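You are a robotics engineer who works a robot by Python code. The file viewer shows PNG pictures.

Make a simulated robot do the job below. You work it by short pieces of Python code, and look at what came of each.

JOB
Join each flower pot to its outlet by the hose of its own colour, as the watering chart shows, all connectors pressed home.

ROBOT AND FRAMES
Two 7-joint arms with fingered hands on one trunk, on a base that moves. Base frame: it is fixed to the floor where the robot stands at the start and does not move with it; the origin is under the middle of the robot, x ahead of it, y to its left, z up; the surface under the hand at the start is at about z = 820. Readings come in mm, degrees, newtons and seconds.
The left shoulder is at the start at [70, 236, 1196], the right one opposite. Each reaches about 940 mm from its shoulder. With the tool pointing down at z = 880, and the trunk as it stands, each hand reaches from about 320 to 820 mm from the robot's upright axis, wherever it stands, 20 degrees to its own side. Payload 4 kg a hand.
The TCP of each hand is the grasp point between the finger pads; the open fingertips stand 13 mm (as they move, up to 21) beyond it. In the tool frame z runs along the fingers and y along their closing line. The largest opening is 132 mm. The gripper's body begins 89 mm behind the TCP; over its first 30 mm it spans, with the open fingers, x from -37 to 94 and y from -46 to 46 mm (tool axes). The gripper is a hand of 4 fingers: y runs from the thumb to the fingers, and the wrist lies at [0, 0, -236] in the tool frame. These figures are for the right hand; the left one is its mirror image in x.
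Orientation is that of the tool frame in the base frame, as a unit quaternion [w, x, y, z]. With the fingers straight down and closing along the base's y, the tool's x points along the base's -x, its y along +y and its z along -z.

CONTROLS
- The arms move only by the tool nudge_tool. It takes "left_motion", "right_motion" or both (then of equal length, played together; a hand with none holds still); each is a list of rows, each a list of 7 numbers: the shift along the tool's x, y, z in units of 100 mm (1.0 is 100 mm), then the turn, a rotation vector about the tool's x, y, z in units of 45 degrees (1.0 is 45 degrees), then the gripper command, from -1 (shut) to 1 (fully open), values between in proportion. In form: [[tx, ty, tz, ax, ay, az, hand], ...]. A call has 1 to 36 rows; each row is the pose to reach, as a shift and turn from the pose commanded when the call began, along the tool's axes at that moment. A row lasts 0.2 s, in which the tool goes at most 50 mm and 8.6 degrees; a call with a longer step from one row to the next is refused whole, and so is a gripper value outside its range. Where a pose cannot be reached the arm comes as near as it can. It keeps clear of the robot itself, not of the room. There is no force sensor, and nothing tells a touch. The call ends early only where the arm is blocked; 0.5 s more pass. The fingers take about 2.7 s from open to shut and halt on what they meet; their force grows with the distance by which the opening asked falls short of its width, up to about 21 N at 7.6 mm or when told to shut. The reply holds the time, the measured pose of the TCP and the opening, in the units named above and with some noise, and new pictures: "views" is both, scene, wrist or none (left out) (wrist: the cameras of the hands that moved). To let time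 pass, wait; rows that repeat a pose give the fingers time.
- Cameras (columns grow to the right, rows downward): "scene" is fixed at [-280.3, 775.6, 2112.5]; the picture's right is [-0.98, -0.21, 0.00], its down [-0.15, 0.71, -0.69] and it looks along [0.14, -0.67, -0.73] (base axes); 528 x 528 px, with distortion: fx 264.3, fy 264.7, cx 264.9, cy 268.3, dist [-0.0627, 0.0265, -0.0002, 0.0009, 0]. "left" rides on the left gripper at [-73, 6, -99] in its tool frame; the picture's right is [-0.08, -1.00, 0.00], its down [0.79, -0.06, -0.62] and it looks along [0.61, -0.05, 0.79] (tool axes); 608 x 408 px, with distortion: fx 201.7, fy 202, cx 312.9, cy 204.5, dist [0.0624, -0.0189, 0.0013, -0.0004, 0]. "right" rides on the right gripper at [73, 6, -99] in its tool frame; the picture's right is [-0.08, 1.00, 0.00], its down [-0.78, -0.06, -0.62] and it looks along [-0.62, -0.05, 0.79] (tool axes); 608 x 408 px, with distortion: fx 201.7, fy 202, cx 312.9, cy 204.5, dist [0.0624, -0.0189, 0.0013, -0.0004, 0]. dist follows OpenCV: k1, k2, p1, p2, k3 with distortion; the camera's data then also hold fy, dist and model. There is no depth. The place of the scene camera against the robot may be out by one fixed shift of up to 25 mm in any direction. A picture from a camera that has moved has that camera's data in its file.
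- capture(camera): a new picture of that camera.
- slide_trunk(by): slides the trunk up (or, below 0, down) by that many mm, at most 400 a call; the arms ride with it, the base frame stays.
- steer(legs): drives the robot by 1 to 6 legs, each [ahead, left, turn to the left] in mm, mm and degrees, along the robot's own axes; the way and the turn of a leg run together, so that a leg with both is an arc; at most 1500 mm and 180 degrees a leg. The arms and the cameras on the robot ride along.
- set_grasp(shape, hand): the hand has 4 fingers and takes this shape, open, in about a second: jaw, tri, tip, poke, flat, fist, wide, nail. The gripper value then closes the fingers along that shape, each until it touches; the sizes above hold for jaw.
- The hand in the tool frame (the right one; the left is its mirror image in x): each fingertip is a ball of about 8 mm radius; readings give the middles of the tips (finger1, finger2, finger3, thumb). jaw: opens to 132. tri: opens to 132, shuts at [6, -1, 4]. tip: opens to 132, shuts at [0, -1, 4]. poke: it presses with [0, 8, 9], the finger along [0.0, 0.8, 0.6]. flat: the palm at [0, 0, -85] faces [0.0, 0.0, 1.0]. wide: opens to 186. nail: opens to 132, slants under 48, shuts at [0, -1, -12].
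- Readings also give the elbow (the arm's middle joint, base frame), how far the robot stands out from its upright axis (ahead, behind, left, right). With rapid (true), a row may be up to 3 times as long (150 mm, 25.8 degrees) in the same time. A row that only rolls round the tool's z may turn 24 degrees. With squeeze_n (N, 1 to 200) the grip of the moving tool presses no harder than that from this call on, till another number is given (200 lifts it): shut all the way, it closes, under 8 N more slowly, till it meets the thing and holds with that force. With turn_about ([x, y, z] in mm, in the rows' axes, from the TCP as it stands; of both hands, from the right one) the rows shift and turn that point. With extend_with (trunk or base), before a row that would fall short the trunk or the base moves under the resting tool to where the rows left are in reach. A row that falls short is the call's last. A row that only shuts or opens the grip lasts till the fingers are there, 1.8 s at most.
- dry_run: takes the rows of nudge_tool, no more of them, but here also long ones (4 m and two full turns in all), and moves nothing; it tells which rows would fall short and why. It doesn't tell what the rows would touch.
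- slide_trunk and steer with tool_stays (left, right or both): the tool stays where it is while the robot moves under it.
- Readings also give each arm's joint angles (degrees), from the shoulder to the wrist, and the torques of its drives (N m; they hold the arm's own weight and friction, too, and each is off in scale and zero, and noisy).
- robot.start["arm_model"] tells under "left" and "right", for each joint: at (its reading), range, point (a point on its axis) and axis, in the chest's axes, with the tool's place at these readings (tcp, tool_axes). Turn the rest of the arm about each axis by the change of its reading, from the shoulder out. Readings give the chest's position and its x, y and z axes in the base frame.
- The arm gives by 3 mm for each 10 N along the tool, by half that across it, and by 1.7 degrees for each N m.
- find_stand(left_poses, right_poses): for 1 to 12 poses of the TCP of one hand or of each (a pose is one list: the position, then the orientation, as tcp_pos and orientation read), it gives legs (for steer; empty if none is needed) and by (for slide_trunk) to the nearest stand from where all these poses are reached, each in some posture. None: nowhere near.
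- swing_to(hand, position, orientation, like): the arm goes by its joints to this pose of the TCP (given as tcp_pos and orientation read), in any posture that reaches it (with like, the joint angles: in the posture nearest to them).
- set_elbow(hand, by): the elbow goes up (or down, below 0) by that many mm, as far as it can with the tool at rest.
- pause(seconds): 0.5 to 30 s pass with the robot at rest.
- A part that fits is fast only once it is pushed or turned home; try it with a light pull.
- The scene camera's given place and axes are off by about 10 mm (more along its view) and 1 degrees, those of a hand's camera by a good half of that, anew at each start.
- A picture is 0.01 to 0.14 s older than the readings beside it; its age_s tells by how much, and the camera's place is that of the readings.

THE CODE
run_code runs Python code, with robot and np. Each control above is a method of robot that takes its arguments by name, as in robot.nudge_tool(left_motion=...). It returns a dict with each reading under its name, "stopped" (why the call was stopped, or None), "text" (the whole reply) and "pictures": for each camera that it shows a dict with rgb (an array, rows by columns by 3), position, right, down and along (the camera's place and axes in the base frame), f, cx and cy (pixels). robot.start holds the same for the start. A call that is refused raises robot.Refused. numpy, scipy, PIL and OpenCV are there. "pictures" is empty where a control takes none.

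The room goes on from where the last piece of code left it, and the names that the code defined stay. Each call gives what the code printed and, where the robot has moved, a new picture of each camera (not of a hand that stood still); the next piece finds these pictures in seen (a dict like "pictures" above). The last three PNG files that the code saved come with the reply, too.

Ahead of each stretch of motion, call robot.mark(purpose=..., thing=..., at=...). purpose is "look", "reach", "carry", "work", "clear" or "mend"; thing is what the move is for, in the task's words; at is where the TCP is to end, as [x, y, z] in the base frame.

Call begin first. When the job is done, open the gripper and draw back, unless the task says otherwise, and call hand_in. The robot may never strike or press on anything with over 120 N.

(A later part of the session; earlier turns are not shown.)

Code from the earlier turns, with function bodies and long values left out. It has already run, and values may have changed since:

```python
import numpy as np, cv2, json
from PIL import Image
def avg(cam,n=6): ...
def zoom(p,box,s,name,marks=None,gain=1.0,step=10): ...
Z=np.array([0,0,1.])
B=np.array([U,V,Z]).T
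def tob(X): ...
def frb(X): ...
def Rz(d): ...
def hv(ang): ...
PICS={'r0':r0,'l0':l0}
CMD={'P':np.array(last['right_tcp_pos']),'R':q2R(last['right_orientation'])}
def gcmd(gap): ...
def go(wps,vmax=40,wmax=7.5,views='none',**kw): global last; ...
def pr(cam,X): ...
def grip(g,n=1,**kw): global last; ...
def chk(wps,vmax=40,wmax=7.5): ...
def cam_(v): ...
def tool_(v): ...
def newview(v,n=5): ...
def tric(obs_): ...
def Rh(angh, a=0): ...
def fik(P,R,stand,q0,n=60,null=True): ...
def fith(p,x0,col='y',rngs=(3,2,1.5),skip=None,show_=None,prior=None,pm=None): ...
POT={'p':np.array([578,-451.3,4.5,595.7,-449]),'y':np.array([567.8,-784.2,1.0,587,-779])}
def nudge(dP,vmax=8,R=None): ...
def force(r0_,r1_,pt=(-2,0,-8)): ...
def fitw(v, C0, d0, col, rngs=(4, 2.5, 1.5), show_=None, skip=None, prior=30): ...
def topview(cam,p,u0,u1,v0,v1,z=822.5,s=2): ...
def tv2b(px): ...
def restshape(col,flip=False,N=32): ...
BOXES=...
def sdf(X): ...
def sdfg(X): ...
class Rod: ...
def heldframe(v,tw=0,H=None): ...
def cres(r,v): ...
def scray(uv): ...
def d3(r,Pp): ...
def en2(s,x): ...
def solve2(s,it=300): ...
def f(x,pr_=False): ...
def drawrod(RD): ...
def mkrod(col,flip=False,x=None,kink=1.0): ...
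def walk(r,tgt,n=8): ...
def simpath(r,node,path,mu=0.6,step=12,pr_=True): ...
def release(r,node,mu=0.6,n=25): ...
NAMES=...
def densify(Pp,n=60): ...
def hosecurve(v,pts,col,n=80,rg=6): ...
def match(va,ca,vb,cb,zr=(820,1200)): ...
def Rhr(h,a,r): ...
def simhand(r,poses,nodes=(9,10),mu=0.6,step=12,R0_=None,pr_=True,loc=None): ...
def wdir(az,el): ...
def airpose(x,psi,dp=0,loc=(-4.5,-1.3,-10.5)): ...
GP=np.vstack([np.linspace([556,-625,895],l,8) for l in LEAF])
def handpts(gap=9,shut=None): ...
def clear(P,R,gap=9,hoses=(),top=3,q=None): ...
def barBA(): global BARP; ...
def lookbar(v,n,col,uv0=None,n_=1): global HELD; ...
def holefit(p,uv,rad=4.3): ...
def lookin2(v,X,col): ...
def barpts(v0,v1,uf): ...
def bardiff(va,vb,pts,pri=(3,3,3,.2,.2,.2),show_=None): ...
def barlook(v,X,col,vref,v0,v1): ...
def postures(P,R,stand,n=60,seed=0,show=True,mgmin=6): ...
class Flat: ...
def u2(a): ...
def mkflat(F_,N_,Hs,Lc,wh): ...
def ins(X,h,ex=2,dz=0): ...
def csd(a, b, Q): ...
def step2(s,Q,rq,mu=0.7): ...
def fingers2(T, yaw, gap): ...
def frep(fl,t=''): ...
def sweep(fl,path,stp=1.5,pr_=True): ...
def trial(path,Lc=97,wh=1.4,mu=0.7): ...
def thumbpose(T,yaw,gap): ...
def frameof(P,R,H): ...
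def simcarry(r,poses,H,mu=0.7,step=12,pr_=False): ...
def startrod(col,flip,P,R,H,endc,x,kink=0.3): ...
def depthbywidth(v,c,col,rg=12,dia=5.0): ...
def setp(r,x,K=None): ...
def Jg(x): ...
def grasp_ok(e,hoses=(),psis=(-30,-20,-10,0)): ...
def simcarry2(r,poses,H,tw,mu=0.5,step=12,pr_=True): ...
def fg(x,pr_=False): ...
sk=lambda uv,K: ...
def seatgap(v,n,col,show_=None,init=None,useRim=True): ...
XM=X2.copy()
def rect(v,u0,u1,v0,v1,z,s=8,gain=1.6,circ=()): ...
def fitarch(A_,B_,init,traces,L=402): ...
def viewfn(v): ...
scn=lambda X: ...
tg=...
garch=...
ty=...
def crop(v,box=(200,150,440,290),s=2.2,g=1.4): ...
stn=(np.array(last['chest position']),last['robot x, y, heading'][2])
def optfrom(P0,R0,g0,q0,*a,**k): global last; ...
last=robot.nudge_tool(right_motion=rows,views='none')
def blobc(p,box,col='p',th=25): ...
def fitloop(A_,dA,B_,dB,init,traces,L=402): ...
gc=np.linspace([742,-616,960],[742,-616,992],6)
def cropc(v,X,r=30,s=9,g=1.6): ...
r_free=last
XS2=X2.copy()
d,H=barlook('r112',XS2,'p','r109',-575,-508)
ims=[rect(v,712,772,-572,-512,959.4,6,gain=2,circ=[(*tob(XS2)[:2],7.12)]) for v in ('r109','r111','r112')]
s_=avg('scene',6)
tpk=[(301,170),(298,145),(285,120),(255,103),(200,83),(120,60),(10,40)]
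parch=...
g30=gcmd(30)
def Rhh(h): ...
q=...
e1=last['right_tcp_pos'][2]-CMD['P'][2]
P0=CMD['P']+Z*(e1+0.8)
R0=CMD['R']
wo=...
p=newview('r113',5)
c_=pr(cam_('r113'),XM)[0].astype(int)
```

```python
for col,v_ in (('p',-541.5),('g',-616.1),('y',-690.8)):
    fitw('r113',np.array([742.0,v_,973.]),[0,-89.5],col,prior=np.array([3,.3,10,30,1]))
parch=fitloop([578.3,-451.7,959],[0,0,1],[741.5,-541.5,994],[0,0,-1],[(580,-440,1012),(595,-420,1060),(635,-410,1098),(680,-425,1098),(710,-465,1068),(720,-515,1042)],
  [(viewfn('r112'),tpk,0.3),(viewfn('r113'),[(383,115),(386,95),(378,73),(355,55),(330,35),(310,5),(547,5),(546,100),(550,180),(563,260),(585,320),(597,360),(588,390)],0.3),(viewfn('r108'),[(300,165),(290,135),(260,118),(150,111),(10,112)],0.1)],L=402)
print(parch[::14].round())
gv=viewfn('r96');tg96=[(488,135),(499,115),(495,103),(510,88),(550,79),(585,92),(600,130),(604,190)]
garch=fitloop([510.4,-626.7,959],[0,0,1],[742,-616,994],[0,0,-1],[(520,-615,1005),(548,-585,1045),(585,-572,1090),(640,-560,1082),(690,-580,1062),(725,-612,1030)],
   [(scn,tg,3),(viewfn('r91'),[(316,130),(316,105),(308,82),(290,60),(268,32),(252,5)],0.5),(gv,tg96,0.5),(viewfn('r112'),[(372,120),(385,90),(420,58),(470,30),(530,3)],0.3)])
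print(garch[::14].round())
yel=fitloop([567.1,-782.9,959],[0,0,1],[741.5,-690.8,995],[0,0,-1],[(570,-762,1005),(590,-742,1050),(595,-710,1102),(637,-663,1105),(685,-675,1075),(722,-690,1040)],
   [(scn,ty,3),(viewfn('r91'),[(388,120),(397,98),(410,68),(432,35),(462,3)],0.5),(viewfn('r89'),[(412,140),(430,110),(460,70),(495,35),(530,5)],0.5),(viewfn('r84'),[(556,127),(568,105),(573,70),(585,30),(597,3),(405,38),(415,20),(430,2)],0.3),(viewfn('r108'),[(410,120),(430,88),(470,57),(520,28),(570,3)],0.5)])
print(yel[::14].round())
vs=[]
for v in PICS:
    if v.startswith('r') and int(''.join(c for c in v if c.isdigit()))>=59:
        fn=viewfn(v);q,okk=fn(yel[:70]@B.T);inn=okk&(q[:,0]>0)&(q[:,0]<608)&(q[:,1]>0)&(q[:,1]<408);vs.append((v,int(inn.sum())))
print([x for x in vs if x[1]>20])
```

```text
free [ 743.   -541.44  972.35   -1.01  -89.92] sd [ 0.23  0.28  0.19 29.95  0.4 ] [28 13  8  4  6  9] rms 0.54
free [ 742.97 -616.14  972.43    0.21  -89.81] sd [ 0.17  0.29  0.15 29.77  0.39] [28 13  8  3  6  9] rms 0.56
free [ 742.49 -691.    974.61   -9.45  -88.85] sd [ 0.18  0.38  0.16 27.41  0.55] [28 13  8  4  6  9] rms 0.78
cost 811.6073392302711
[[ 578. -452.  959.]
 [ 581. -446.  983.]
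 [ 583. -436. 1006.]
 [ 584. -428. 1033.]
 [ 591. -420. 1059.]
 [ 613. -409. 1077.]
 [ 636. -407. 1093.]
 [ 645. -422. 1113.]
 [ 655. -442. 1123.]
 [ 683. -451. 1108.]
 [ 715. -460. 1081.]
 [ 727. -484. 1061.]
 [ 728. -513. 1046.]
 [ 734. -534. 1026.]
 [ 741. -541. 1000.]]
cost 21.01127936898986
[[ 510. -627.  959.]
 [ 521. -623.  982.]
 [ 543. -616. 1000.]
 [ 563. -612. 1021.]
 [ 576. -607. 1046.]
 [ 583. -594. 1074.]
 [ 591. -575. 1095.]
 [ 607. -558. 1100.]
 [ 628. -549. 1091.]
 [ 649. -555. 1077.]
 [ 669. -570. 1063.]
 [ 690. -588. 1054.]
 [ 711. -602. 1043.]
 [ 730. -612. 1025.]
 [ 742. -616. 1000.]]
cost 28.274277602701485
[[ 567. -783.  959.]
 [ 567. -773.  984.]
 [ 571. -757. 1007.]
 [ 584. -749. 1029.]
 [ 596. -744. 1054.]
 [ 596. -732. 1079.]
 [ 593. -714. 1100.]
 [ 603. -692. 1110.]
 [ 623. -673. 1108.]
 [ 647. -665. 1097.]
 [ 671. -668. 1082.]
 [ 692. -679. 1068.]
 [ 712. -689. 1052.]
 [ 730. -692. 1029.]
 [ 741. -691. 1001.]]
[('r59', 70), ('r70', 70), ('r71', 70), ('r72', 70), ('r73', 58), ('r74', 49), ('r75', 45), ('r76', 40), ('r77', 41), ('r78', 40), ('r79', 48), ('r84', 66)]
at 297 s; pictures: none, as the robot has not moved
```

```python
def cropk(v,n,r=26,s=9,g=1.4,dz=6):
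    c=pr(cam_(v),frb([*POT[n][:2],924+dz]))[0].astype(int);p=PICS[v];M=np.array([[s,0,-(c[0]-r)*s],[0,s,-(c[1]-r)*s]],float)
    im=np.clip(cv2.warpAffine(p['rgb'],M,(2*r*s,2*r*s),flags=cv2.INTER_CUBIC)*float(g),0,255).astype(np.uint8).copy()
    d=tob(frb([*POT[n][:2],924])-cam_(v)[0]);cv2.putText(im,'%s %s el%.0f d%.0f'%(v,n,np.degrees(np.arctan2(-d[2],np.hypot(*d[:2]))),np.linalg.norm(d)),(5,20),0,0.6,(255,255,0),2);return im
Image.fromarray(np.vstack([np.hstack([cropk(*a,r=22,s=8) for a in pp]) for pp in ((('r42','y'),('r47','y'),('r48','y')),(('r59','y'),('r71','y'),('r79','y')),(('r84','y'),('r108','y'),('r76','y')))])).save('a.png')
Image.fromarray(np.vstack([np.hstack([cropk(*a,r=22,s=8) for a in pp]) for pp in ((('r79','g'),('r78','g'),('r96','g')),(('r103','p'),('r102','p'),('r101','p')))])).save('b.png')
```

```text
at 297 s; pictures: a.png, b.png
```

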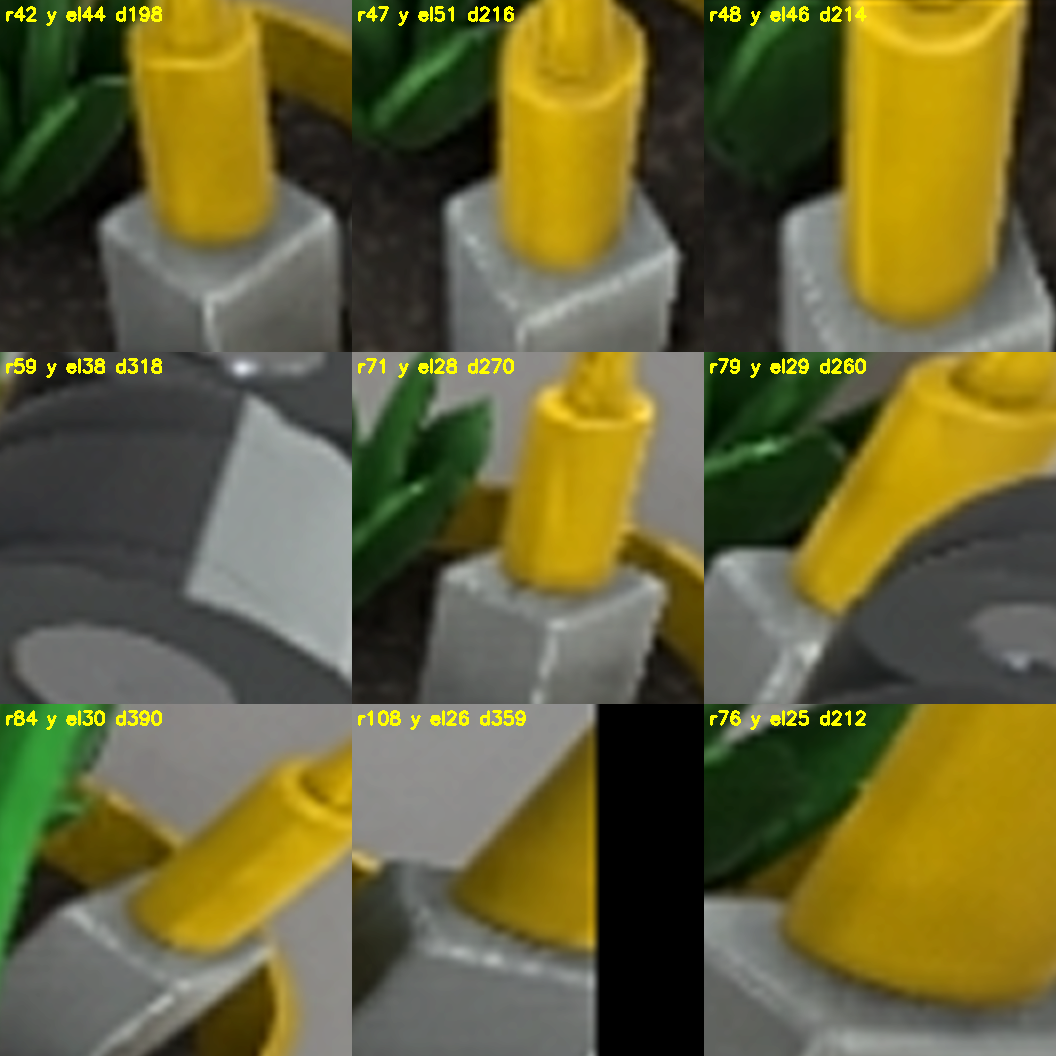

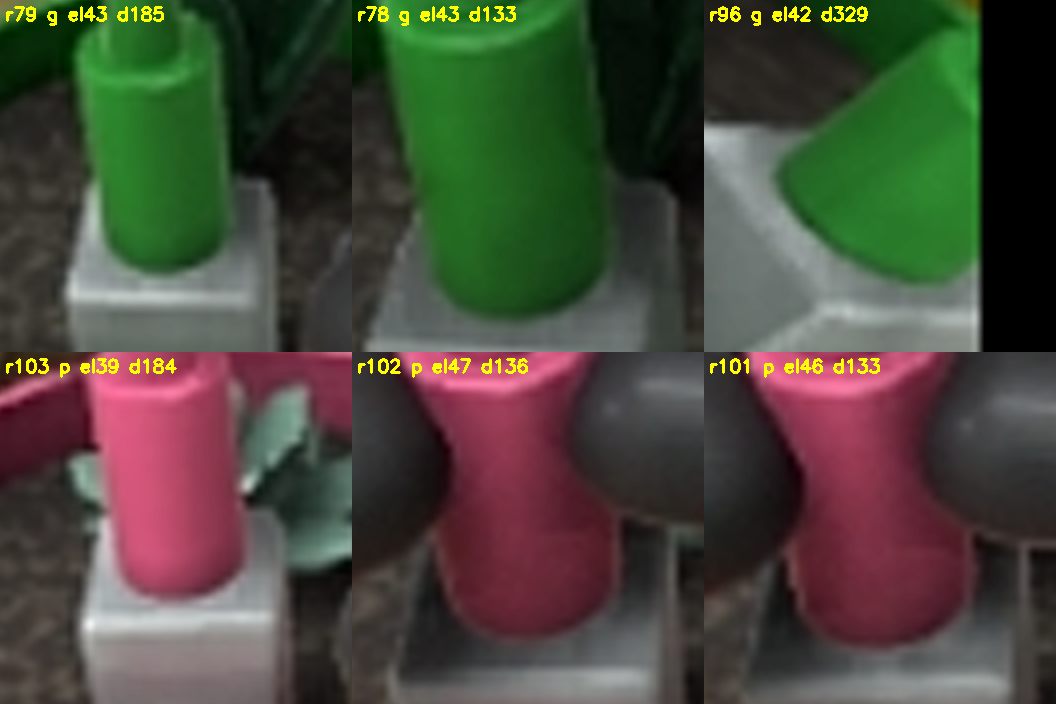

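```python
def rectpot(v,n,g=1.4,s=7):
    c=POT[n];u0,v0=int(c[0]),int(c[1]);im=rect(v,u0-25,u0+25,v0-25,v0+25,924.13,s,gain=float(g));d=tob(frb([*c[:2],924])-cam_(v)[0])
    cv2.putText(im,'%s el%.0f'%(n,np.degrees(np.arctan2(-d[2],np.hypot(*d[:2])))),(80,20),0,0.7,(255,255,0),2);return im
Image.fromarray(np.vstack([np.hstack([rectpot(*a) for a in pp]) for pp in ((('r71','y'),('r76','y'),('r75','y')),(('r108','y'),('r84','y'),('r42','y')),(('r96','g'),('r79','g'),('r103','p')))])).save('a.png')
```

```text
at 297 s; pictures: a.png
```

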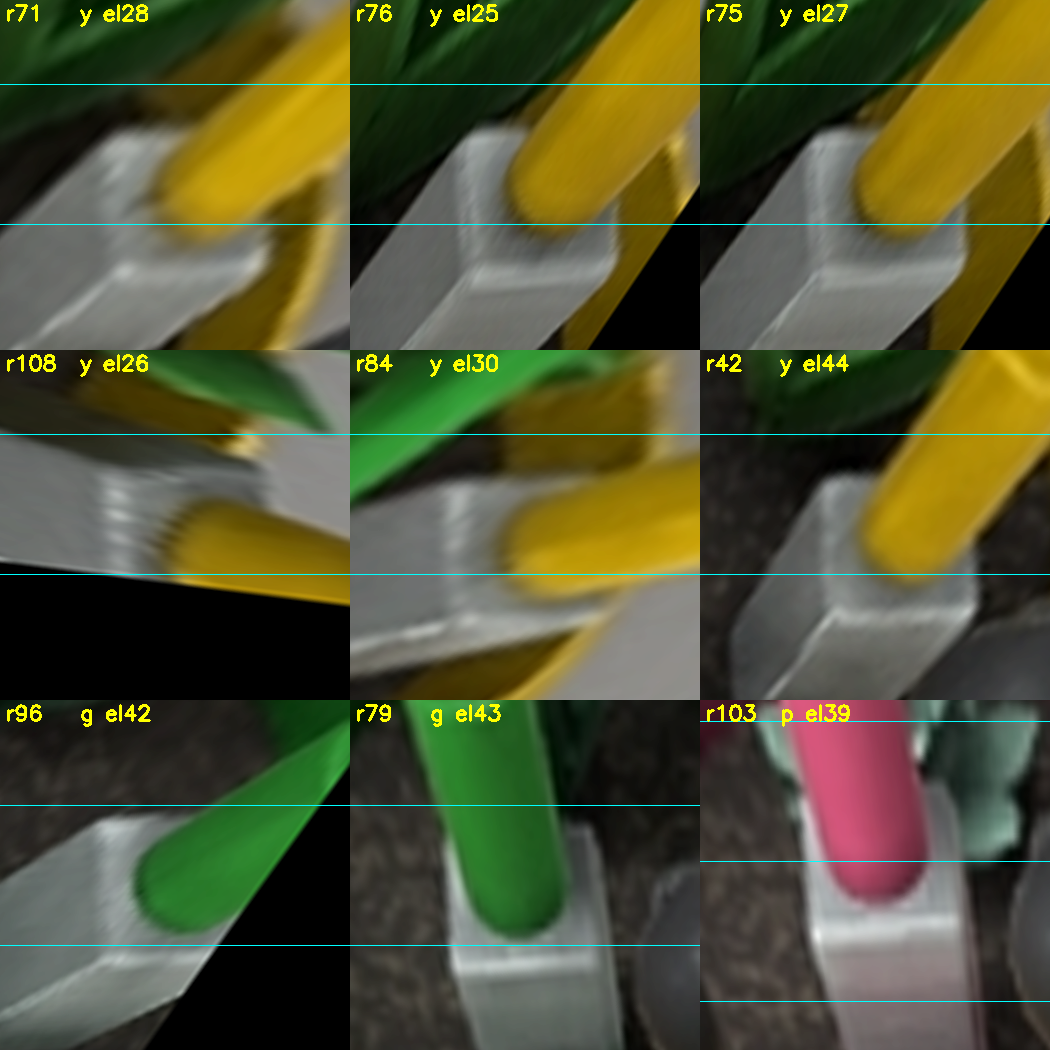

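```python
XF=frb([742.3,-690.9,959.4])
gcon=np.linspace([510.4,-626.7,925],[510.4,-626.7,958],6);ycon=np.linspace([567.1,-782.9,925],[567.1,-782.9,958],6)
G_=np.vstack([gcon,garch,gc]);Y_=np.vstack([ycon,yel[:178]])
cp0=np.array(last['chest position']);hd=last['robot x, y, heading'][2]
for dz in (0,-60,-120):
  for h in (0,5,10):
    Pt,Rt=ins(XF,h,3,-8);q,e,mg,J=fik(Pt,Rt,(cp0+Z*dz,hd),[25,20,50,45,-40,30,80]);Jb=tob(J)
    fa=np.vstack([np.linspace(Jb[5],Jb[4],4),np.linspace(Jb[4],Jb[3],8)])
    print(dz,h,q.round(),'e %.1f mg %.0f'%(e,mg),'elbow',Jb[3].round(),'j5',Jb[4].round(),'j6',Jb[5].round(),'arm-green %.0f arm-yellow %.0f'%(np.linalg.norm(fa[:,None]-G_[None],axis=2).min(),np.linalg.norm(fa[:,None]-Y_[None],axis=2).min()))
for h in (0,5,10):
    Pt,Rt=ins(XF,h,3,-8);print(h,clear(Pt,Rt,28,[G_,Y_],5))
print(NAMES,GP.shape)
```

```text
0 0 [ 21.  42.  19.  25. -30.  37. 102.] e 0.0 mg 23 elbow [ 278. -511. 1165.] j5 [ 453. -682. 1025.] j6 [ 515. -692.  978.] arm-green 67 arm-yellow 90
0 5 [ 29.  45.  -8.  13. -15.  52. 122.] e 0.0 mg 11 elbow [ 308. -512. 1190.] j5 [ 465. -684. 1031.] j6 [ 516. -712.  978.] arm-green 82 arm-yellow 76
0 10 [ 23.  49. -18.  22.   2.  53. 142.] e 19.7 mg 20 elbow [ 285. -526. 1186.] j5 [ 460. -686. 1033.] j6 [ 515. -727.  995.] arm-green 95 arm-yellow 64
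-60 0 [ 16.  35.  46.  43. -45.  14.  90.] e 0.0 mg 39 elbow [ 256. -492. 1076.] j5 [ 439. -692.  997.] j6 [ 515. -692.  978.] arm-green 67 arm-yellow 90
-60 5 [ 17.  42.  34.  35. -45.  25.  96.] e 0.0 mg 33 elbow [ 262. -522. 1105.] j5 [ 445. -715. 1011.] j6 [ 516. -712.  978.] arm-green 86 arm-yellow 76
-60 10 [ 21.  49.  12.  27. -39.  41. 107.] e 0.0 mg 25 elbow [ 276. -542. 1137.] j5 [ 457. -728. 1027.] j6 [ 519. -731.  978.] arm-green 106 arm-yellow 62
-120 0 [ 16.  32.  52.  57. -48.   3.  96.] e 0.0 mg 36 elbow [ 250. -481. 1005.] j5 [ 437. -692.  982.] j6 [ 515. -692.  978.] arm-green 67 arm-yellow 90
-120 5 [ 15.  38.  45.  50. -50.  11.  99.] e 0.0 mg 34 elbow [ 249. -511. 1028.] j5 [ 439. -716.  993.] j6 [ 516. -712.  978.] arm-green 86 arm-yellow 76
-120 10 [ 16.  46.  35.  42. -51.  22. 102.] e 0.0 mg 33 elbow [ 254. -539. 1058.] j5 [ 446. -739. 1006.] j6 [ 519. -731.  978.] arm-green 106 arm-yellow 62
0 [('tankstand', 8, [-23, 103, -12]), ('bar', 9, [0, -50, -28]), ('hose0', 19, [0, -50, -28]), ('tank', 21, [23, 103, -12]), ('gplant', 24, [0, 0, -195])]
5 [('tankstand', -1, [-23, 103, -12]), ('bar', 9, [0, -50, -28]), ('tank', 14, [23, 103, -12]), ('yplant', 17, [-20, 24, -145]), ('ypot', 20, [-42, 0, -140])]
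10 [('tankstand', -10, [-23, 103, -12]), ('tank', 7, [23, 103, -12]), ('yplant', 8, [-20, 24, -145]), ('hose1', 8, [0, 0, -195]), ('bar', 9, [0, -46, -20])]
['bench', 'rwall', 'bwall', 'ppot', 'ypot', 'gpot', 'bar', 'tankstand', 'bins', 'psock', 'ysock', 'gsock', 'pplant', 'yplant', 'gplant', 'tank', 'shelf'] (72, 3)
at 297 s; pictures: none, as the robot has not moved
```

```python
print(BOXES)
def cr(v,box,s,g=1.6):
    zoom(PICS[v],box,s,'t.png',gain=float(g),step=20);im=np.array(Image.open('t.png')).copy();cv2.putText(im,v,(30,im.shape[0]-10),0,1,(255,255,0),2);return im
Image.fromarray(np.vstack([np.hstack([cr('r91',(385,85,485,205),5),cr('r84',(390,10,490,130),5)]),np.hstack([cr('r103',(508,50,608,170),5),cr('r96',(508,110,608,230),5)])])).save('a.png')
Image.fromarray(np.hstack([cr('r59',(330,40,450,200),4),cr('r88',(400,90,520,250),4)])).save('b.png')
import os;os.remove('t.png')
```

```text
[((723, -732, 820), (760, -496, 959)), ((755, -870, 820), (838, -790, 969)), ((680, -349, 820), (838, 300, 950)), ((567.8, -462.2, 880), (588.8, -441.2, 924)), ((556.6, -793.4, 880), (577.6, -772.4, 924)), ((500.9, -636.7, 880), (521.9, -615.7, 924))]
at 297 s; pictures: a.png, b.png
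```

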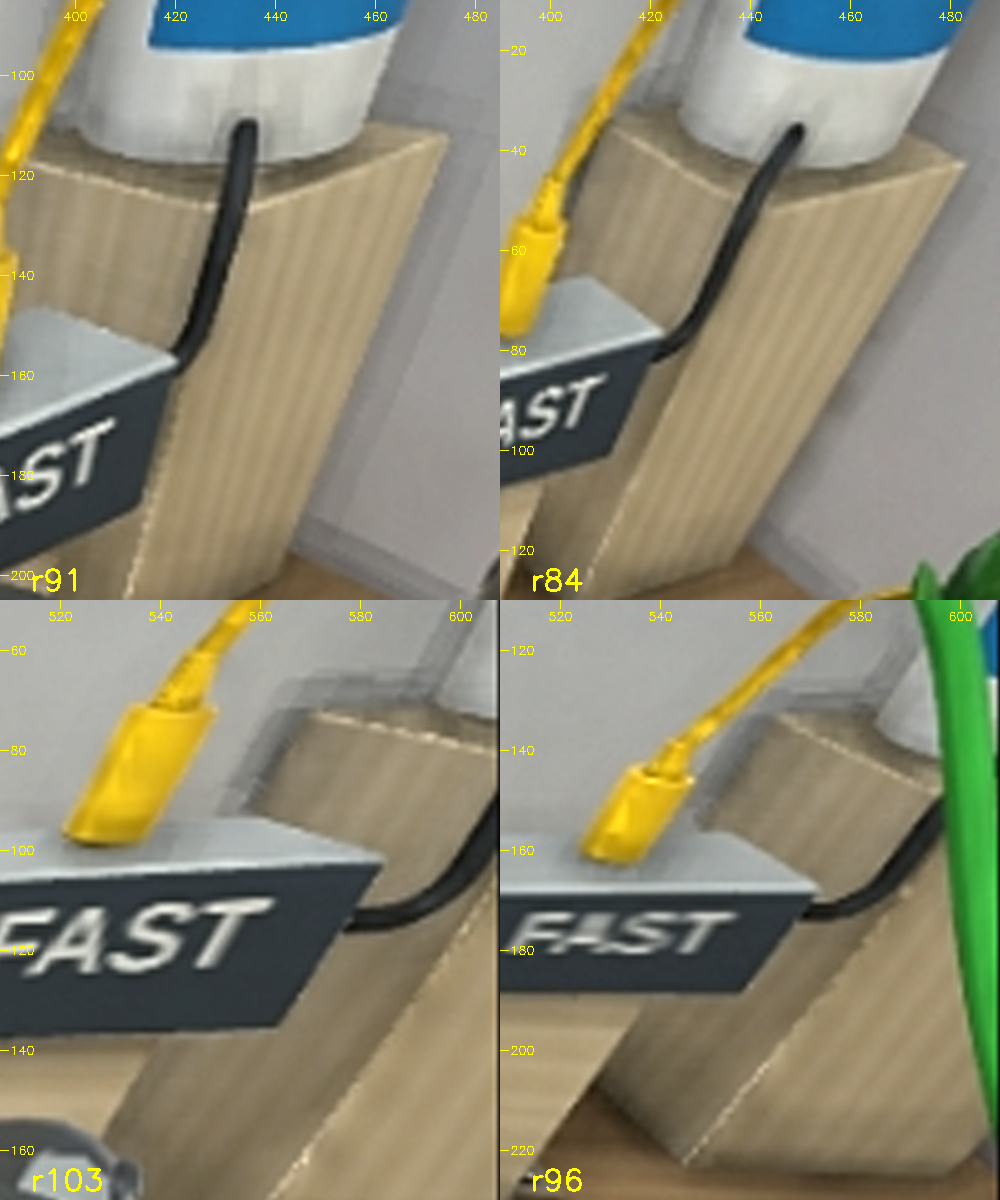

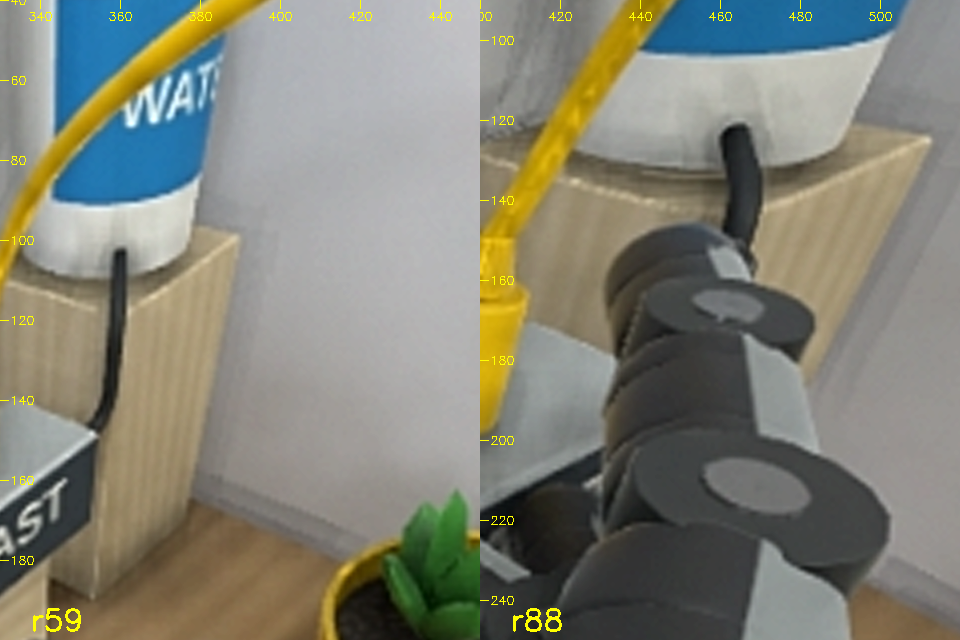

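```python
for nm,ob in (('tube top',[('r91',(434.3,110.5)),('r84',(449.7,36)),('r59',(360,103.5)),('r88',(464,123.5))]),
              ('stand top corner',[('r91',(432,127)),('r84',(442,52.5)),('r59',(359.5,117.5)),('r96',(596,148))]),
              ('stand right corner',[('r91',(474,112.5)),('r84',(482.5,42.5)),('r59',(389.5,99)),('r88',(512.5,125))]),
              ('stand foot',[('r96',(544.5,222.5)),('r59',(353.5,190))])):
    X_,res=tric(ob);print(nm,tob(X_).round(),res)
top=tob(tric([('r91',(434.3,110.5)),('r84',(449.7,36)),('r59',(360,103.5)),('r88',(464,123.5))])[0])
d0=np.array([0,-1,0.]);tube=fitloop([741.5,-733,940],d0,top,np.array([.65,-.72,.2]),[(742,-752,941),(747,-772,955),(755,-790,975)],
  [(viewfn('r103'),[(580,114),(590,113),(599,107),(606,94)],1),(viewfn('r96'),[(572,172),(582,169),(590,160),(595,152)],1),(viewfn('r91'),[(422,157),(426,148),(430,133),(432.5,120)],1),(viewfn('r84'),[(423,80),(431,71),(437,59),(443,46)],1),(viewfn('r59'),[(356,144),(358.5,130),(359.5,115)],1)],L=100)
print(tube[::20].round())
for h in (0,-3,-6,-9):
    Pt,Rt=ins(XF,h,3,-8);q,e,mg,J=fik(Pt,Rt,(cp0,hd),[21,42,19,25,-30,37,102]);print(h,q.round(),clear(Pt,Rt,28,[np.vstack([garch[100:],gc]),Y_,tube,np.vstack([gcon,garch[:100]])],6,q));print('    shut',clear(Pt,Rt,9,[np.vstack([garch[100:],gc]),Y_,tube],3))
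```

```text
tube top [ 770. -808.  980.] [0.5, 0.5, 0.3, 0.5]
stand top corner [ 744. -771.  977.] [1.9, 4.5, 3.8, 4.3]
stand right corner [ 756. -872.  967.] [0.8, 0.8, 1.0, 0.8]
stand foot [ 752. -785.  824.] [0.6, 0.6]
cost 7.919395267500688
[[ 742. -733.  940.]
 [ 740. -744.  940.]
 [ 738. -754.  942.]
 [ 737. -761.  948.]
 [ 740. -765.  957.]
 [ 744. -769.  966.]
 [ 749. -776.  972.]
 [ 754. -784.  975.]
 [ 759. -793.  977.]
 [ 765. -801.  979.]]
0 [ 21.  42.  19.  25. -30.  37. 102.] [('tankstand', 8, [-23, 103, -12]), ('bar', 9, [0, -50, -28]), ('hose2', 12, [-23, 87, -32]), ('hose0', 19, [0, -50, -28]), ('tank', 21, [23, 103, -12]), ('hose3', 24, [0, 0, -236])]
    shut [('hose2', -7, [-23, 73, -8]), ('tankstand', 8, [-23, 103, -12]), ('bar', 8, [0, -41, -28])]
-3 [ 19.  38.  31.  29. -34.  30.  94.] [('bar', 8, [0, -54, -37]), ('hose3', 12, [0, 0, -236]), ('tankstand', 13, [-23, 103, -12]), ('hose2', 14, [-23, 95, -22]), ('hose0', 16, [0, -50, -28]), ('gplant', 17, [0, 0, -236])]
    shut [('hose2', -11, [-23, 73, -8]), ('bar', 8, [0, -47, -37]), ('tankstand', 12, [-23, 78, 4])]
-6 [ 18.  34.  39.  34. -35.  24.  89.] [('hose3', 0, [0, 0, -236]), ('bar', 8, [0, -54, -37]), ('gplant', 11, [0, 0, -236]), ('hose0', 14, [0, -50, -28]), ('hose2', 17, [-23, 95, -22]), ('tankstand', 19, [-23, 103, -12])]
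    shut [('hose2', -9, [-23, 73, -8]), ('bar', 8, [0, -47, -37]), ('gplant', 11, [0, 0, -236])]
-9 [ 18.  30.  45.  38. -35.  19.  86.] [('hose3', -11, [0, 0, -236]), ('gplant', 4, [0, 0, -195]), ('bar', 8, [0, -54, -37]), ('hose0', 11, [0, -54, -37]), ('gsock', 17, [0, 0, -999]), ('hose1', 19, [76, 6, -105])]
    shut [('hose2', -5, [-23, 73, -8]), ('gplant', 4, [0, 0, -195]), ('bar', 8, [0, -47, -37])]
at 297 s; pictures: none, as the robot has not moved
```

```python
pcn=np.linspace([578.3,-451.7,925],[578.3,-451.7,958],6);P_=np.vstack([pcn,parch,np.linspace([742,-541.5,960],[742,-541.5,992],6)])
def seatpose(X,h,gap=0,loc=(-4.8,-1,-10.3)):
    R=Rh(h,0);return np.array(X)+Z*(12.9+gap)-R@np.array(loc),R
XG=frb([508.8,-625.5,924.1])
Pg,Rg=seatpose(XG,10,1);print(tob(Pg))
for h in (0,5,10,15):
    P,R=seatpose(XG,h,1);q,e,mg,J=fik(P,R,stn,[-15,20,30,80,-20,20,100]);print(h,q.round(),round(mg),clear(P-Z*2,R,28,[garch[12:],Y_,P_],5,q))
def path_h(pts,g): return [(frb(p[:3]),Rh(p[3],p[4] if len(p)>4 else 0),g) for p in pts]
wo=path_h([(704,-385,1002,-30),(688,-330,1012,-24),(645,-285,1014,-17),(585,-275,1010,-10),(525,-305,1002,-4),(480,-370,992,1),(458,-450,980,5),(452,-530,966,8),(458,-600,952,10)],g30)+[(Pg-Rg[:,2]*40+Z*3,Rg,g30)]
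q=np.array(last['right_joint angles'])
for P,R,g in wo:
    q,e,mg,_=fik(P,R,stn,q);print(tob(P).round(),q.round(),round(mg),clear(P,R,30,[G_,P_,Y_],3,q))
chk(wo,35);
```

```text
[ 519.12 -624.7   942.8 ]
0 [-19.  13.  56.  76. -46.  26.  96.] 36 [('gsock', 12, [0, 20, -12]), ('gplant', 25, [0, -24, -13]), ('gpot', 26, [0, -50, -28]), ('hose0', 34, [0, -24, -13]), ('ypot', 39, [-23, 103, -12])]
5 [-20.  18.  54.  71. -48.  31.  96.] 36 [('gsock', 12, [0, 20, -12]), ('gplant', 23, [0, 20, -12]), ('gpot', 26, [0, -46, -20]), ('ypot', 32, [-23, 103, -12]), ('hose0', 35, [0, -24, -13])]
10 [-21.  24.  50.  67. -50.  36.  96.] 34 [('gsock', 12, [0, 20, -12]), ('gplant', 22, [0, 20, -12]), ('ypot', 26, [-23, 103, -12]), ('gpot', 26, [0, -46, -20]), ('hose0', 35, [0, 20, -12])]
15 [-22.  30.  44.  61. -50.  42.  97.] 34 [('gsock', 12, [0, 20, -12]), ('gplant', 21, [0, 20, -12]), ('ypot', 21, [-23, 103, -12]), ('gpot', 27, [0, -46, -20]), ('hose0', 34, [0, 20, -12])]
[ 704. -385. 1002.] [  2.   5. -10.  85.  49.  -2.  96.] 28 [('hose1', 29, [23, 62, -61]), ('bins', 39, [0, -58, -45]), ('pplant', 50, [-23, 87, -32])]
[ 688. -330. 1012.] [ -1.   6. -16.  92.  50.  -3.  95.] 29 [('hose1', 33, [23, 87, -32]), ('bins', 50, [0, -58, -45]), ('pplant', 66, [-23, 103, -12])]
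[ 645. -285. 1014.] [ -9.   8. -21. 100.  49.  -3.  94.] 31 [('hose1', 36, [23, 103, -12]), ('bins', 66, [0, -46, -20]), ('ppot', 79, [-23, 103, -12])]
[ 585. -275. 1010.] [-19.  14. -23. 109.  46.  -0.  96.] 35 [('hose1', 49, [23, 103, -12]), ('ppot', 78, [-23, 103, -12]), ('psock', 85, [-23, 103, -12])]
[ 525. -305. 1002.] [-31.  24. -23. 115.  46.   4. 105.] 29 [('hose1', 70, [23, 103, -12]), ('ppot', 77, [-23, 103, -12]), ('psock', 82, [-23, 103, -12])]
[ 480. -370.  992.] [-42.  36. -18. 114.  47.  11. 119.] 24 [('ppot', 89, [-23, 103, -12]), ('hose1', 100, [-23, 103, -12]), ('psock', 100, [-23, 103, -12])]
[ 458. -450.  980.] [-46.   6.  28. 109. -12.  25. 109.] 20 [('gpot', 62, [-23, 103, -12]), ('gsock', 76, [-23, 103, -12]), ('hose0', 81, [-23, 103, -12])]
[ 452. -530.  966.] [-31.   3.  54.  94. -48.  28.  98.] 26 [('gpot', 37, [-23, 103, -12]), ('gsock', 42, [-23, 103, -12]), ('hose0', 45, [-23, 103, -12])]
[ 458. -600.  952.] [-29.  16.  55.  78. -52.  36.  97.] 32 [('gpot', 46, [0, 22, -12]), ('hose0', 50, [0, 22, -12]), ('gsock', 50, [0, 22, -12])]
[ 480. -632.  946.] [-26.  22.  52.  69. -51.  39.  96.] 33 [('gsock', 33, [0, 22, -12]), ('gpot', 35, [0, 22, -12]), ('hose0', 37, [0, 22, -12])]
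19 rows: every row is in reach
at 297 s; pictures: scene
```

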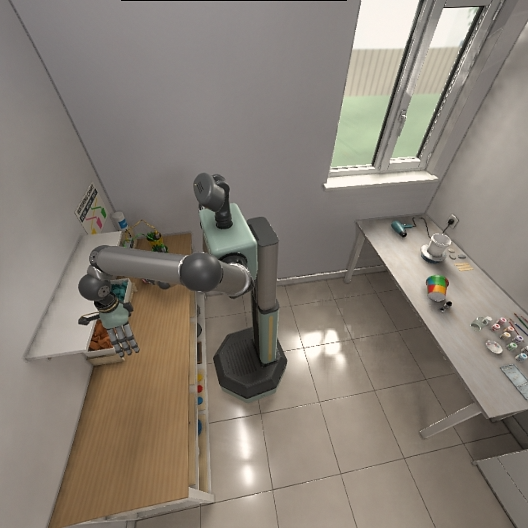

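```python
Pg,Rg=seatpose(XG,0,1)
wo=path_h([(704,-385,1002,-30),(688,-330,1012,-24),(645,-285,1014,-17),(585,-275,1008,-11),(525,-305,996,-6),(488,-370,978,-2),(470,-450,958,0)],g30)
for P,R,g in wo[-2:]: print(clear(P,R,30,[G_,P_,Y_],3))
robot.mark(purpose='mend',thing='green connector standing proud in the green pot',at=[float(x) for x in Pg])
go(wo,vmax=38)
p=newview('r114',6);zoom(p,(0,0,608,408),1.8,'a.png',gain=1.3,step=40)
Image.fromarray(np.hstack([cropk('r114','p',r=24,s=10),cv2.resize(rectpot('r114','p',s=8),(480,480))])).save('b.png')
```

```text
[('ppot', 80, [-23, 103, -12]), ('psock', 93, [-23, 103, -12]), ('hose1', 97, [-23, 103, -12])]
[('gpot', 49, [-23, 103, -12]), ('gsock', 69, [-23, 103, -12]), ('bench', 79, [-42, 0, -140])]
stop None t 300.2 tcp [ 469.4 -448.8  957. ] gap 29.4 q [-46.5, 32.4, -5.5, 104.7, 39.3, 19.2, 127.0] tau [-2.44, 7.34, 3.94, 5.78, 0.89, 0.65, -0.18] elb [ -37. -510. 1167.] chest z 1391.6
  err [-0.62  1.21 -1.  ] [ 0.   -0.   -0.55]
at 300 s; pictures: scene, right, a.png, b.png
```

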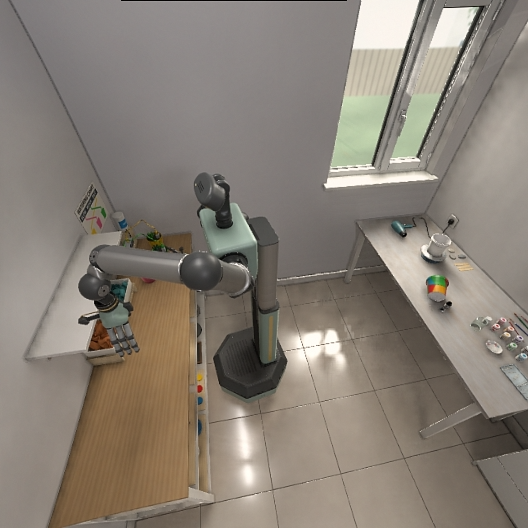

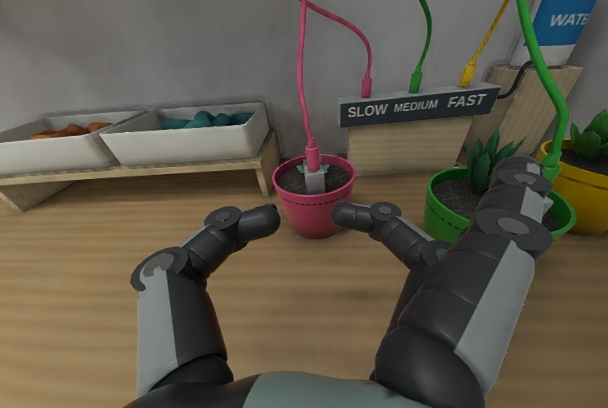

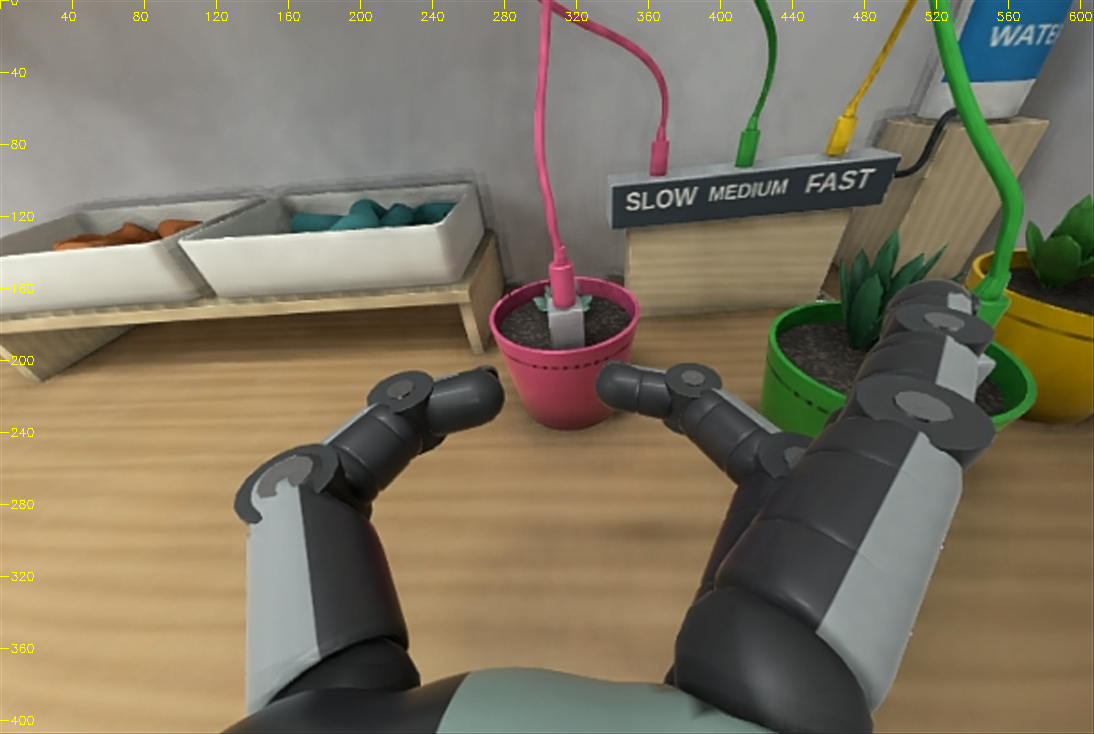

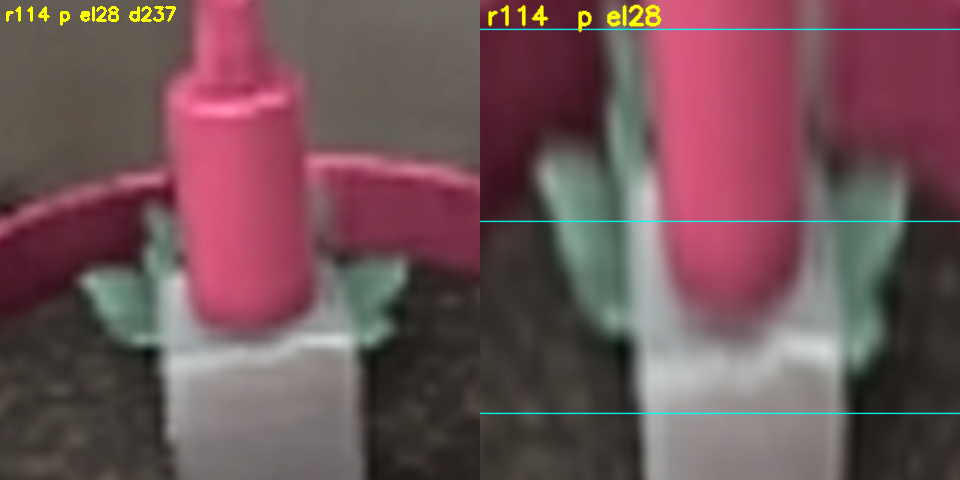

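```python
wo=path_h([(458,-520,956,0),(460,-590,950,0)],g30)+[(Pg-Rg[:,2]*40+Z*2,Rg,gcmd(28))]
for P,R,g in wo: print(clear(P,R,30,[G_,P_,Y_],3))
go(wo,vmax=35)
p=newview('r115',6);zoom(p,(0,0,608,408),1.8,'a.png',gain=1.3,step=40)
xg=fitw('r115',np.array([508.8,-625.5,938.]),[0,-89.5],'g',prior=np.array([5,5,1,30,1]),rngs=(6,3,1.5))
Image.fromarray(np.hstack([cropk('r115','g',r=24,s=10),cv2.resize(rectpot('r115','g',s=8),(480,480))])).save('b.png');print('pose-cmd',tob(tool_('r115')[0]-CMD['P']))
```

```text
[('gpot', 36, [-23, 103, -12]), ('gsock', 48, [-23, 103, -12]), ('hose0', 54, [-23, 103, -12])]
[('gpot', 46, [0, 22, -12]), ('gsock', 51, [0, 22, -12]), ('hose0', 53, [0, 22, -12])]
[('gsock', 33, [0, 22, -12]), ('gpot', 34, [0, 22, -12]), ('hose0', 37, [0, 22, -12])]
stop None t 302.0 tcp [ 480.7 -625.8  943.7] gap 28.9 q [-44.4, 39.6, 7.1, 81.2, 34.8, 32.0, 148.3] tau [-2.77, 11.58, 6.53, 3.89, 1.35, 0.37, -0.16] elb [  -5. -549. 1180.] chest z 1391.6
  err [ 1.64  0.75 -1.1 ] [ 0.02  0.08 -0.22]
free [ 507.82 -627.04  938.65   43.52  -91.59] sd [ 0.54  0.07  0.38 15.35  0.49] [22 13  8  4  6  9] rms 0.76
pose-cmd [ 2.21  0.34 -0.91]
at 302 s; pictures: scene, right, a.png, b.png
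```

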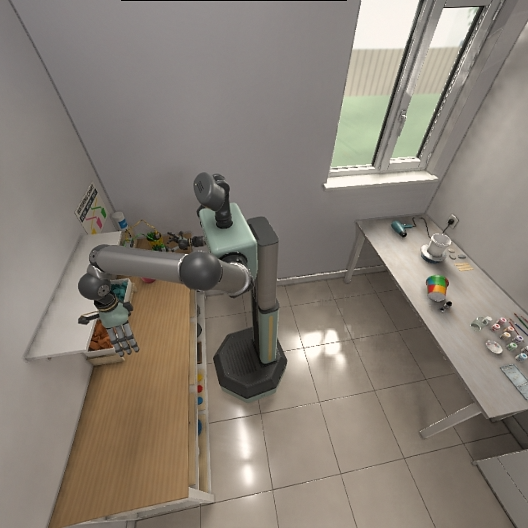

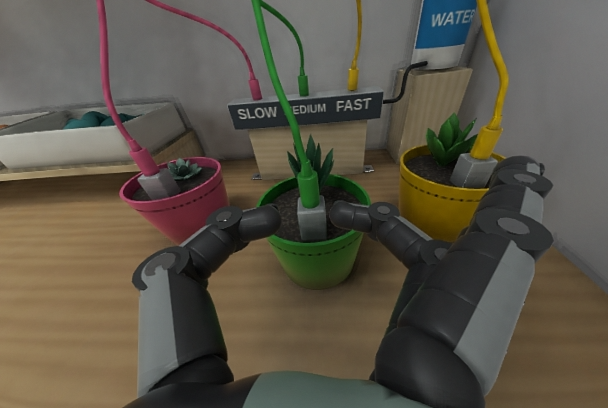

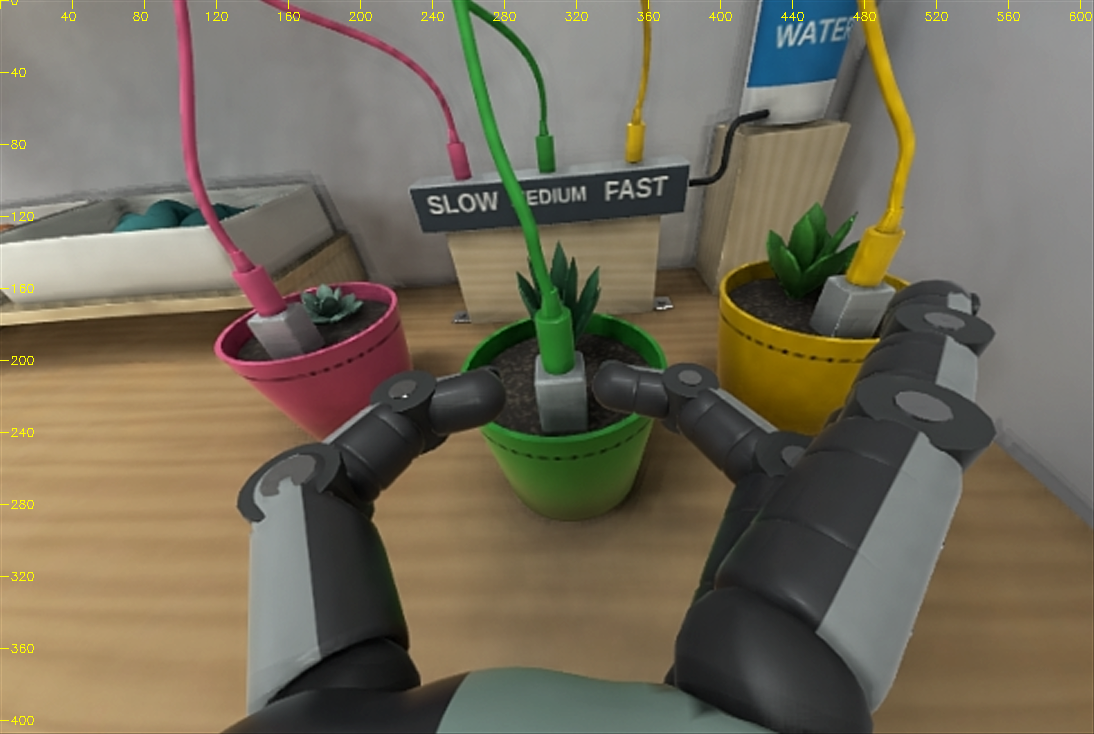

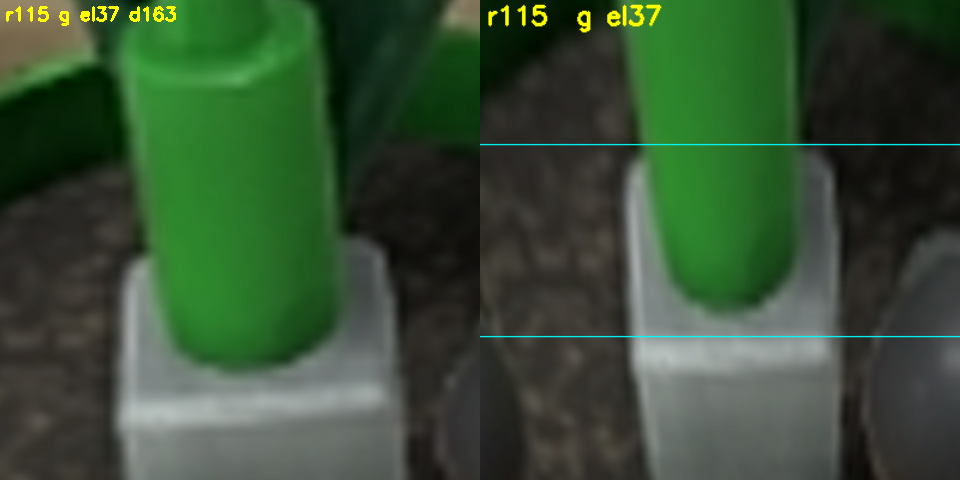

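```python
Rg=Rh(0,0);Pg=frb([508.3,-627.0,938.3])-Rg@np.array([-4.6,-0.8,-10.0])-frb([2.2,0.3,-0.7])
go([(Pg-Rg[:,2]*12,Rg,gcmd(27)),(Pg,Rg,gcmd(26))],vmax=14);r_free=last
p=newview('r116',4);H=fith(p,[-4.5,-1,-10.5,180,0],col='g',show_='a.png',rngs=(5,2.5,1.5),skip=lambda uv,K:K==3)
```

```text
stop None t 303.1 tcp [ 516.2 -629.6  941.2] gap 25.7 q [-39.0, 40.7, 6.1, 78.3, 31.9, 30.8, 147.6] tau [-1.71, 13.64, 7.46, 3.87, 1.3, 0.33, -0.1] elb [  21. -547. 1170.] chest z 1392.0
  err [ 0.15 -1.47 -2.4 ] [ 0.1   0.06 -0.3 ]
held [ -3.    -2.25  -8.03 181.52   1.13] sd [0.42 0.08 0.44 0.59 0.32] tip [-25.2   -1.81  -8.62] n [13 10  8  0  6  7] rms 0.62
at 303 s; pictures: scene, right, a.png
```

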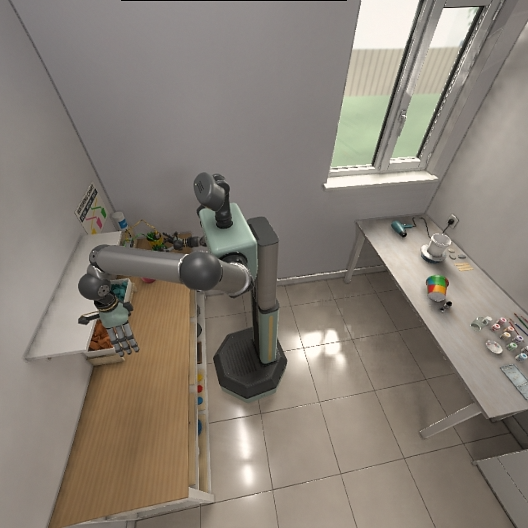

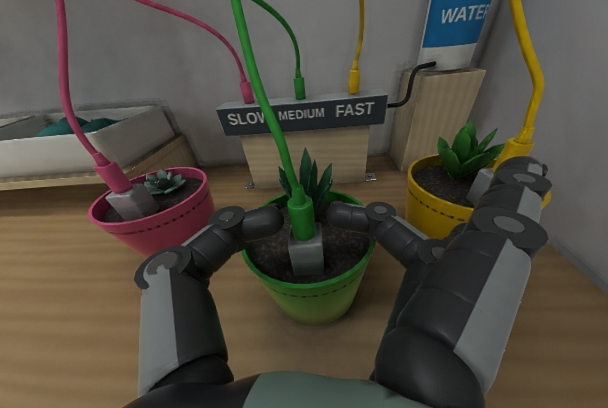

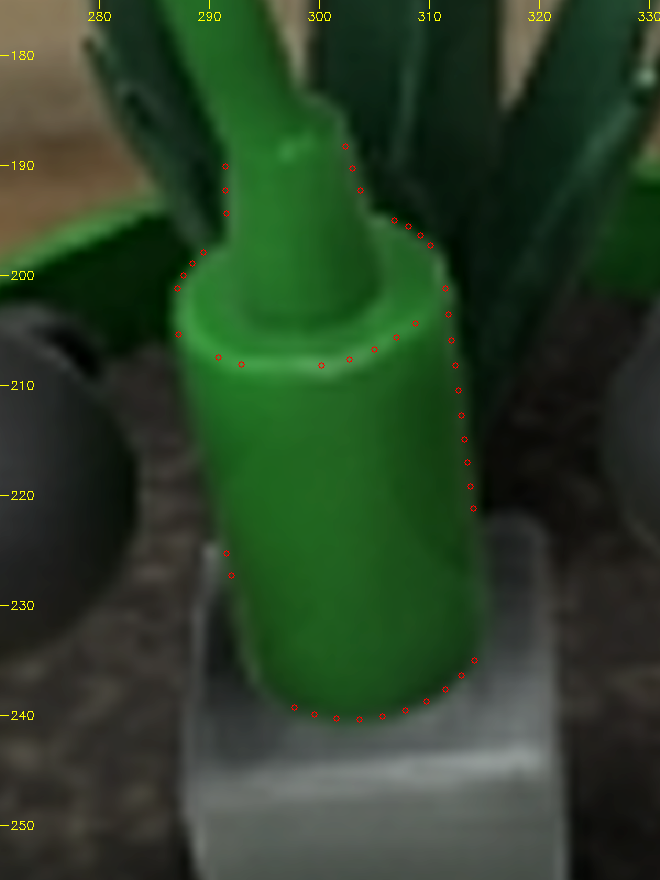

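```python
go([(CMD['P']+frb([2.6,1.3,1.0]),Rg,gcmd(22))],vmax=8);r_free=last
p=newview('r117',3);H=fith(p,[-4.2,-1,-10.2,181.5,1],col='g',rngs=(4,2.5,1.5),skip=lambda uv,K:K==3)
if -11.9<H[2]<-9.0 and abs(H[1]+0.8)<1.6:
    grip(-1,n=3);force(r_free,last)
    p=newview('r118',3);H=fith(p,H,col='g',rngs=(3,2,1.5),skip=lambda uv,K:K==3,prior=[2,2,2,3,3],show_='a.png');HELD=H.copy()
```

```text
stop None t 303.8 tcp [ 518.7 -627.6  943.7] gap 23.5 q [-38.9, 40.9, 6.1, 78.7, 31.7, 30.2, 147.4] tau [-1.38, 13.51, 7.39, 3.55, 1.27, 0.48, -0.04] elb [  24. -549. 1169.] chest z 1392.0
  err [ 0.04 -0.79 -0.9 ] [ 0.02  0.08 -0.22]
held [ -5.29  -1.02 -11.15 181.84   0.88] sd [0.4  0.08 0.4  0.51 0.33] tip [-27.49  -0.68 -11.86] n [11 10  8  0  6  9] rms 0.54
stop None t 305.7 tcp [ 518.6 -627.5  943.7] gap 9.9 q [-38.9, 40.9, 6.1, 78.8, 31.7, 30.2, 147.4] tau [-1.53, 12.5, 7.2, 3.38, 1.3, 0.42, -0.12] elb [  24. -549. 1169.] chest z 1392.0
[[22.8, 85.9, 0.1], [0.1, 11.2, -11.1], [-23.5, 86.7, 0.1], [0.9, -14.5, -13.1]]
force on hand [1.  0.1 0. ]
held [ -6.    -0.63 -10.37 181.3    0.95] sd [0.5  0.13 0.5  0.56 0.48] tip [-28.2   -0.26 -10.88] n [3 8 7 0 6 9] rms 0.98
at 306 s; pictures: scene, right, a.png
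```

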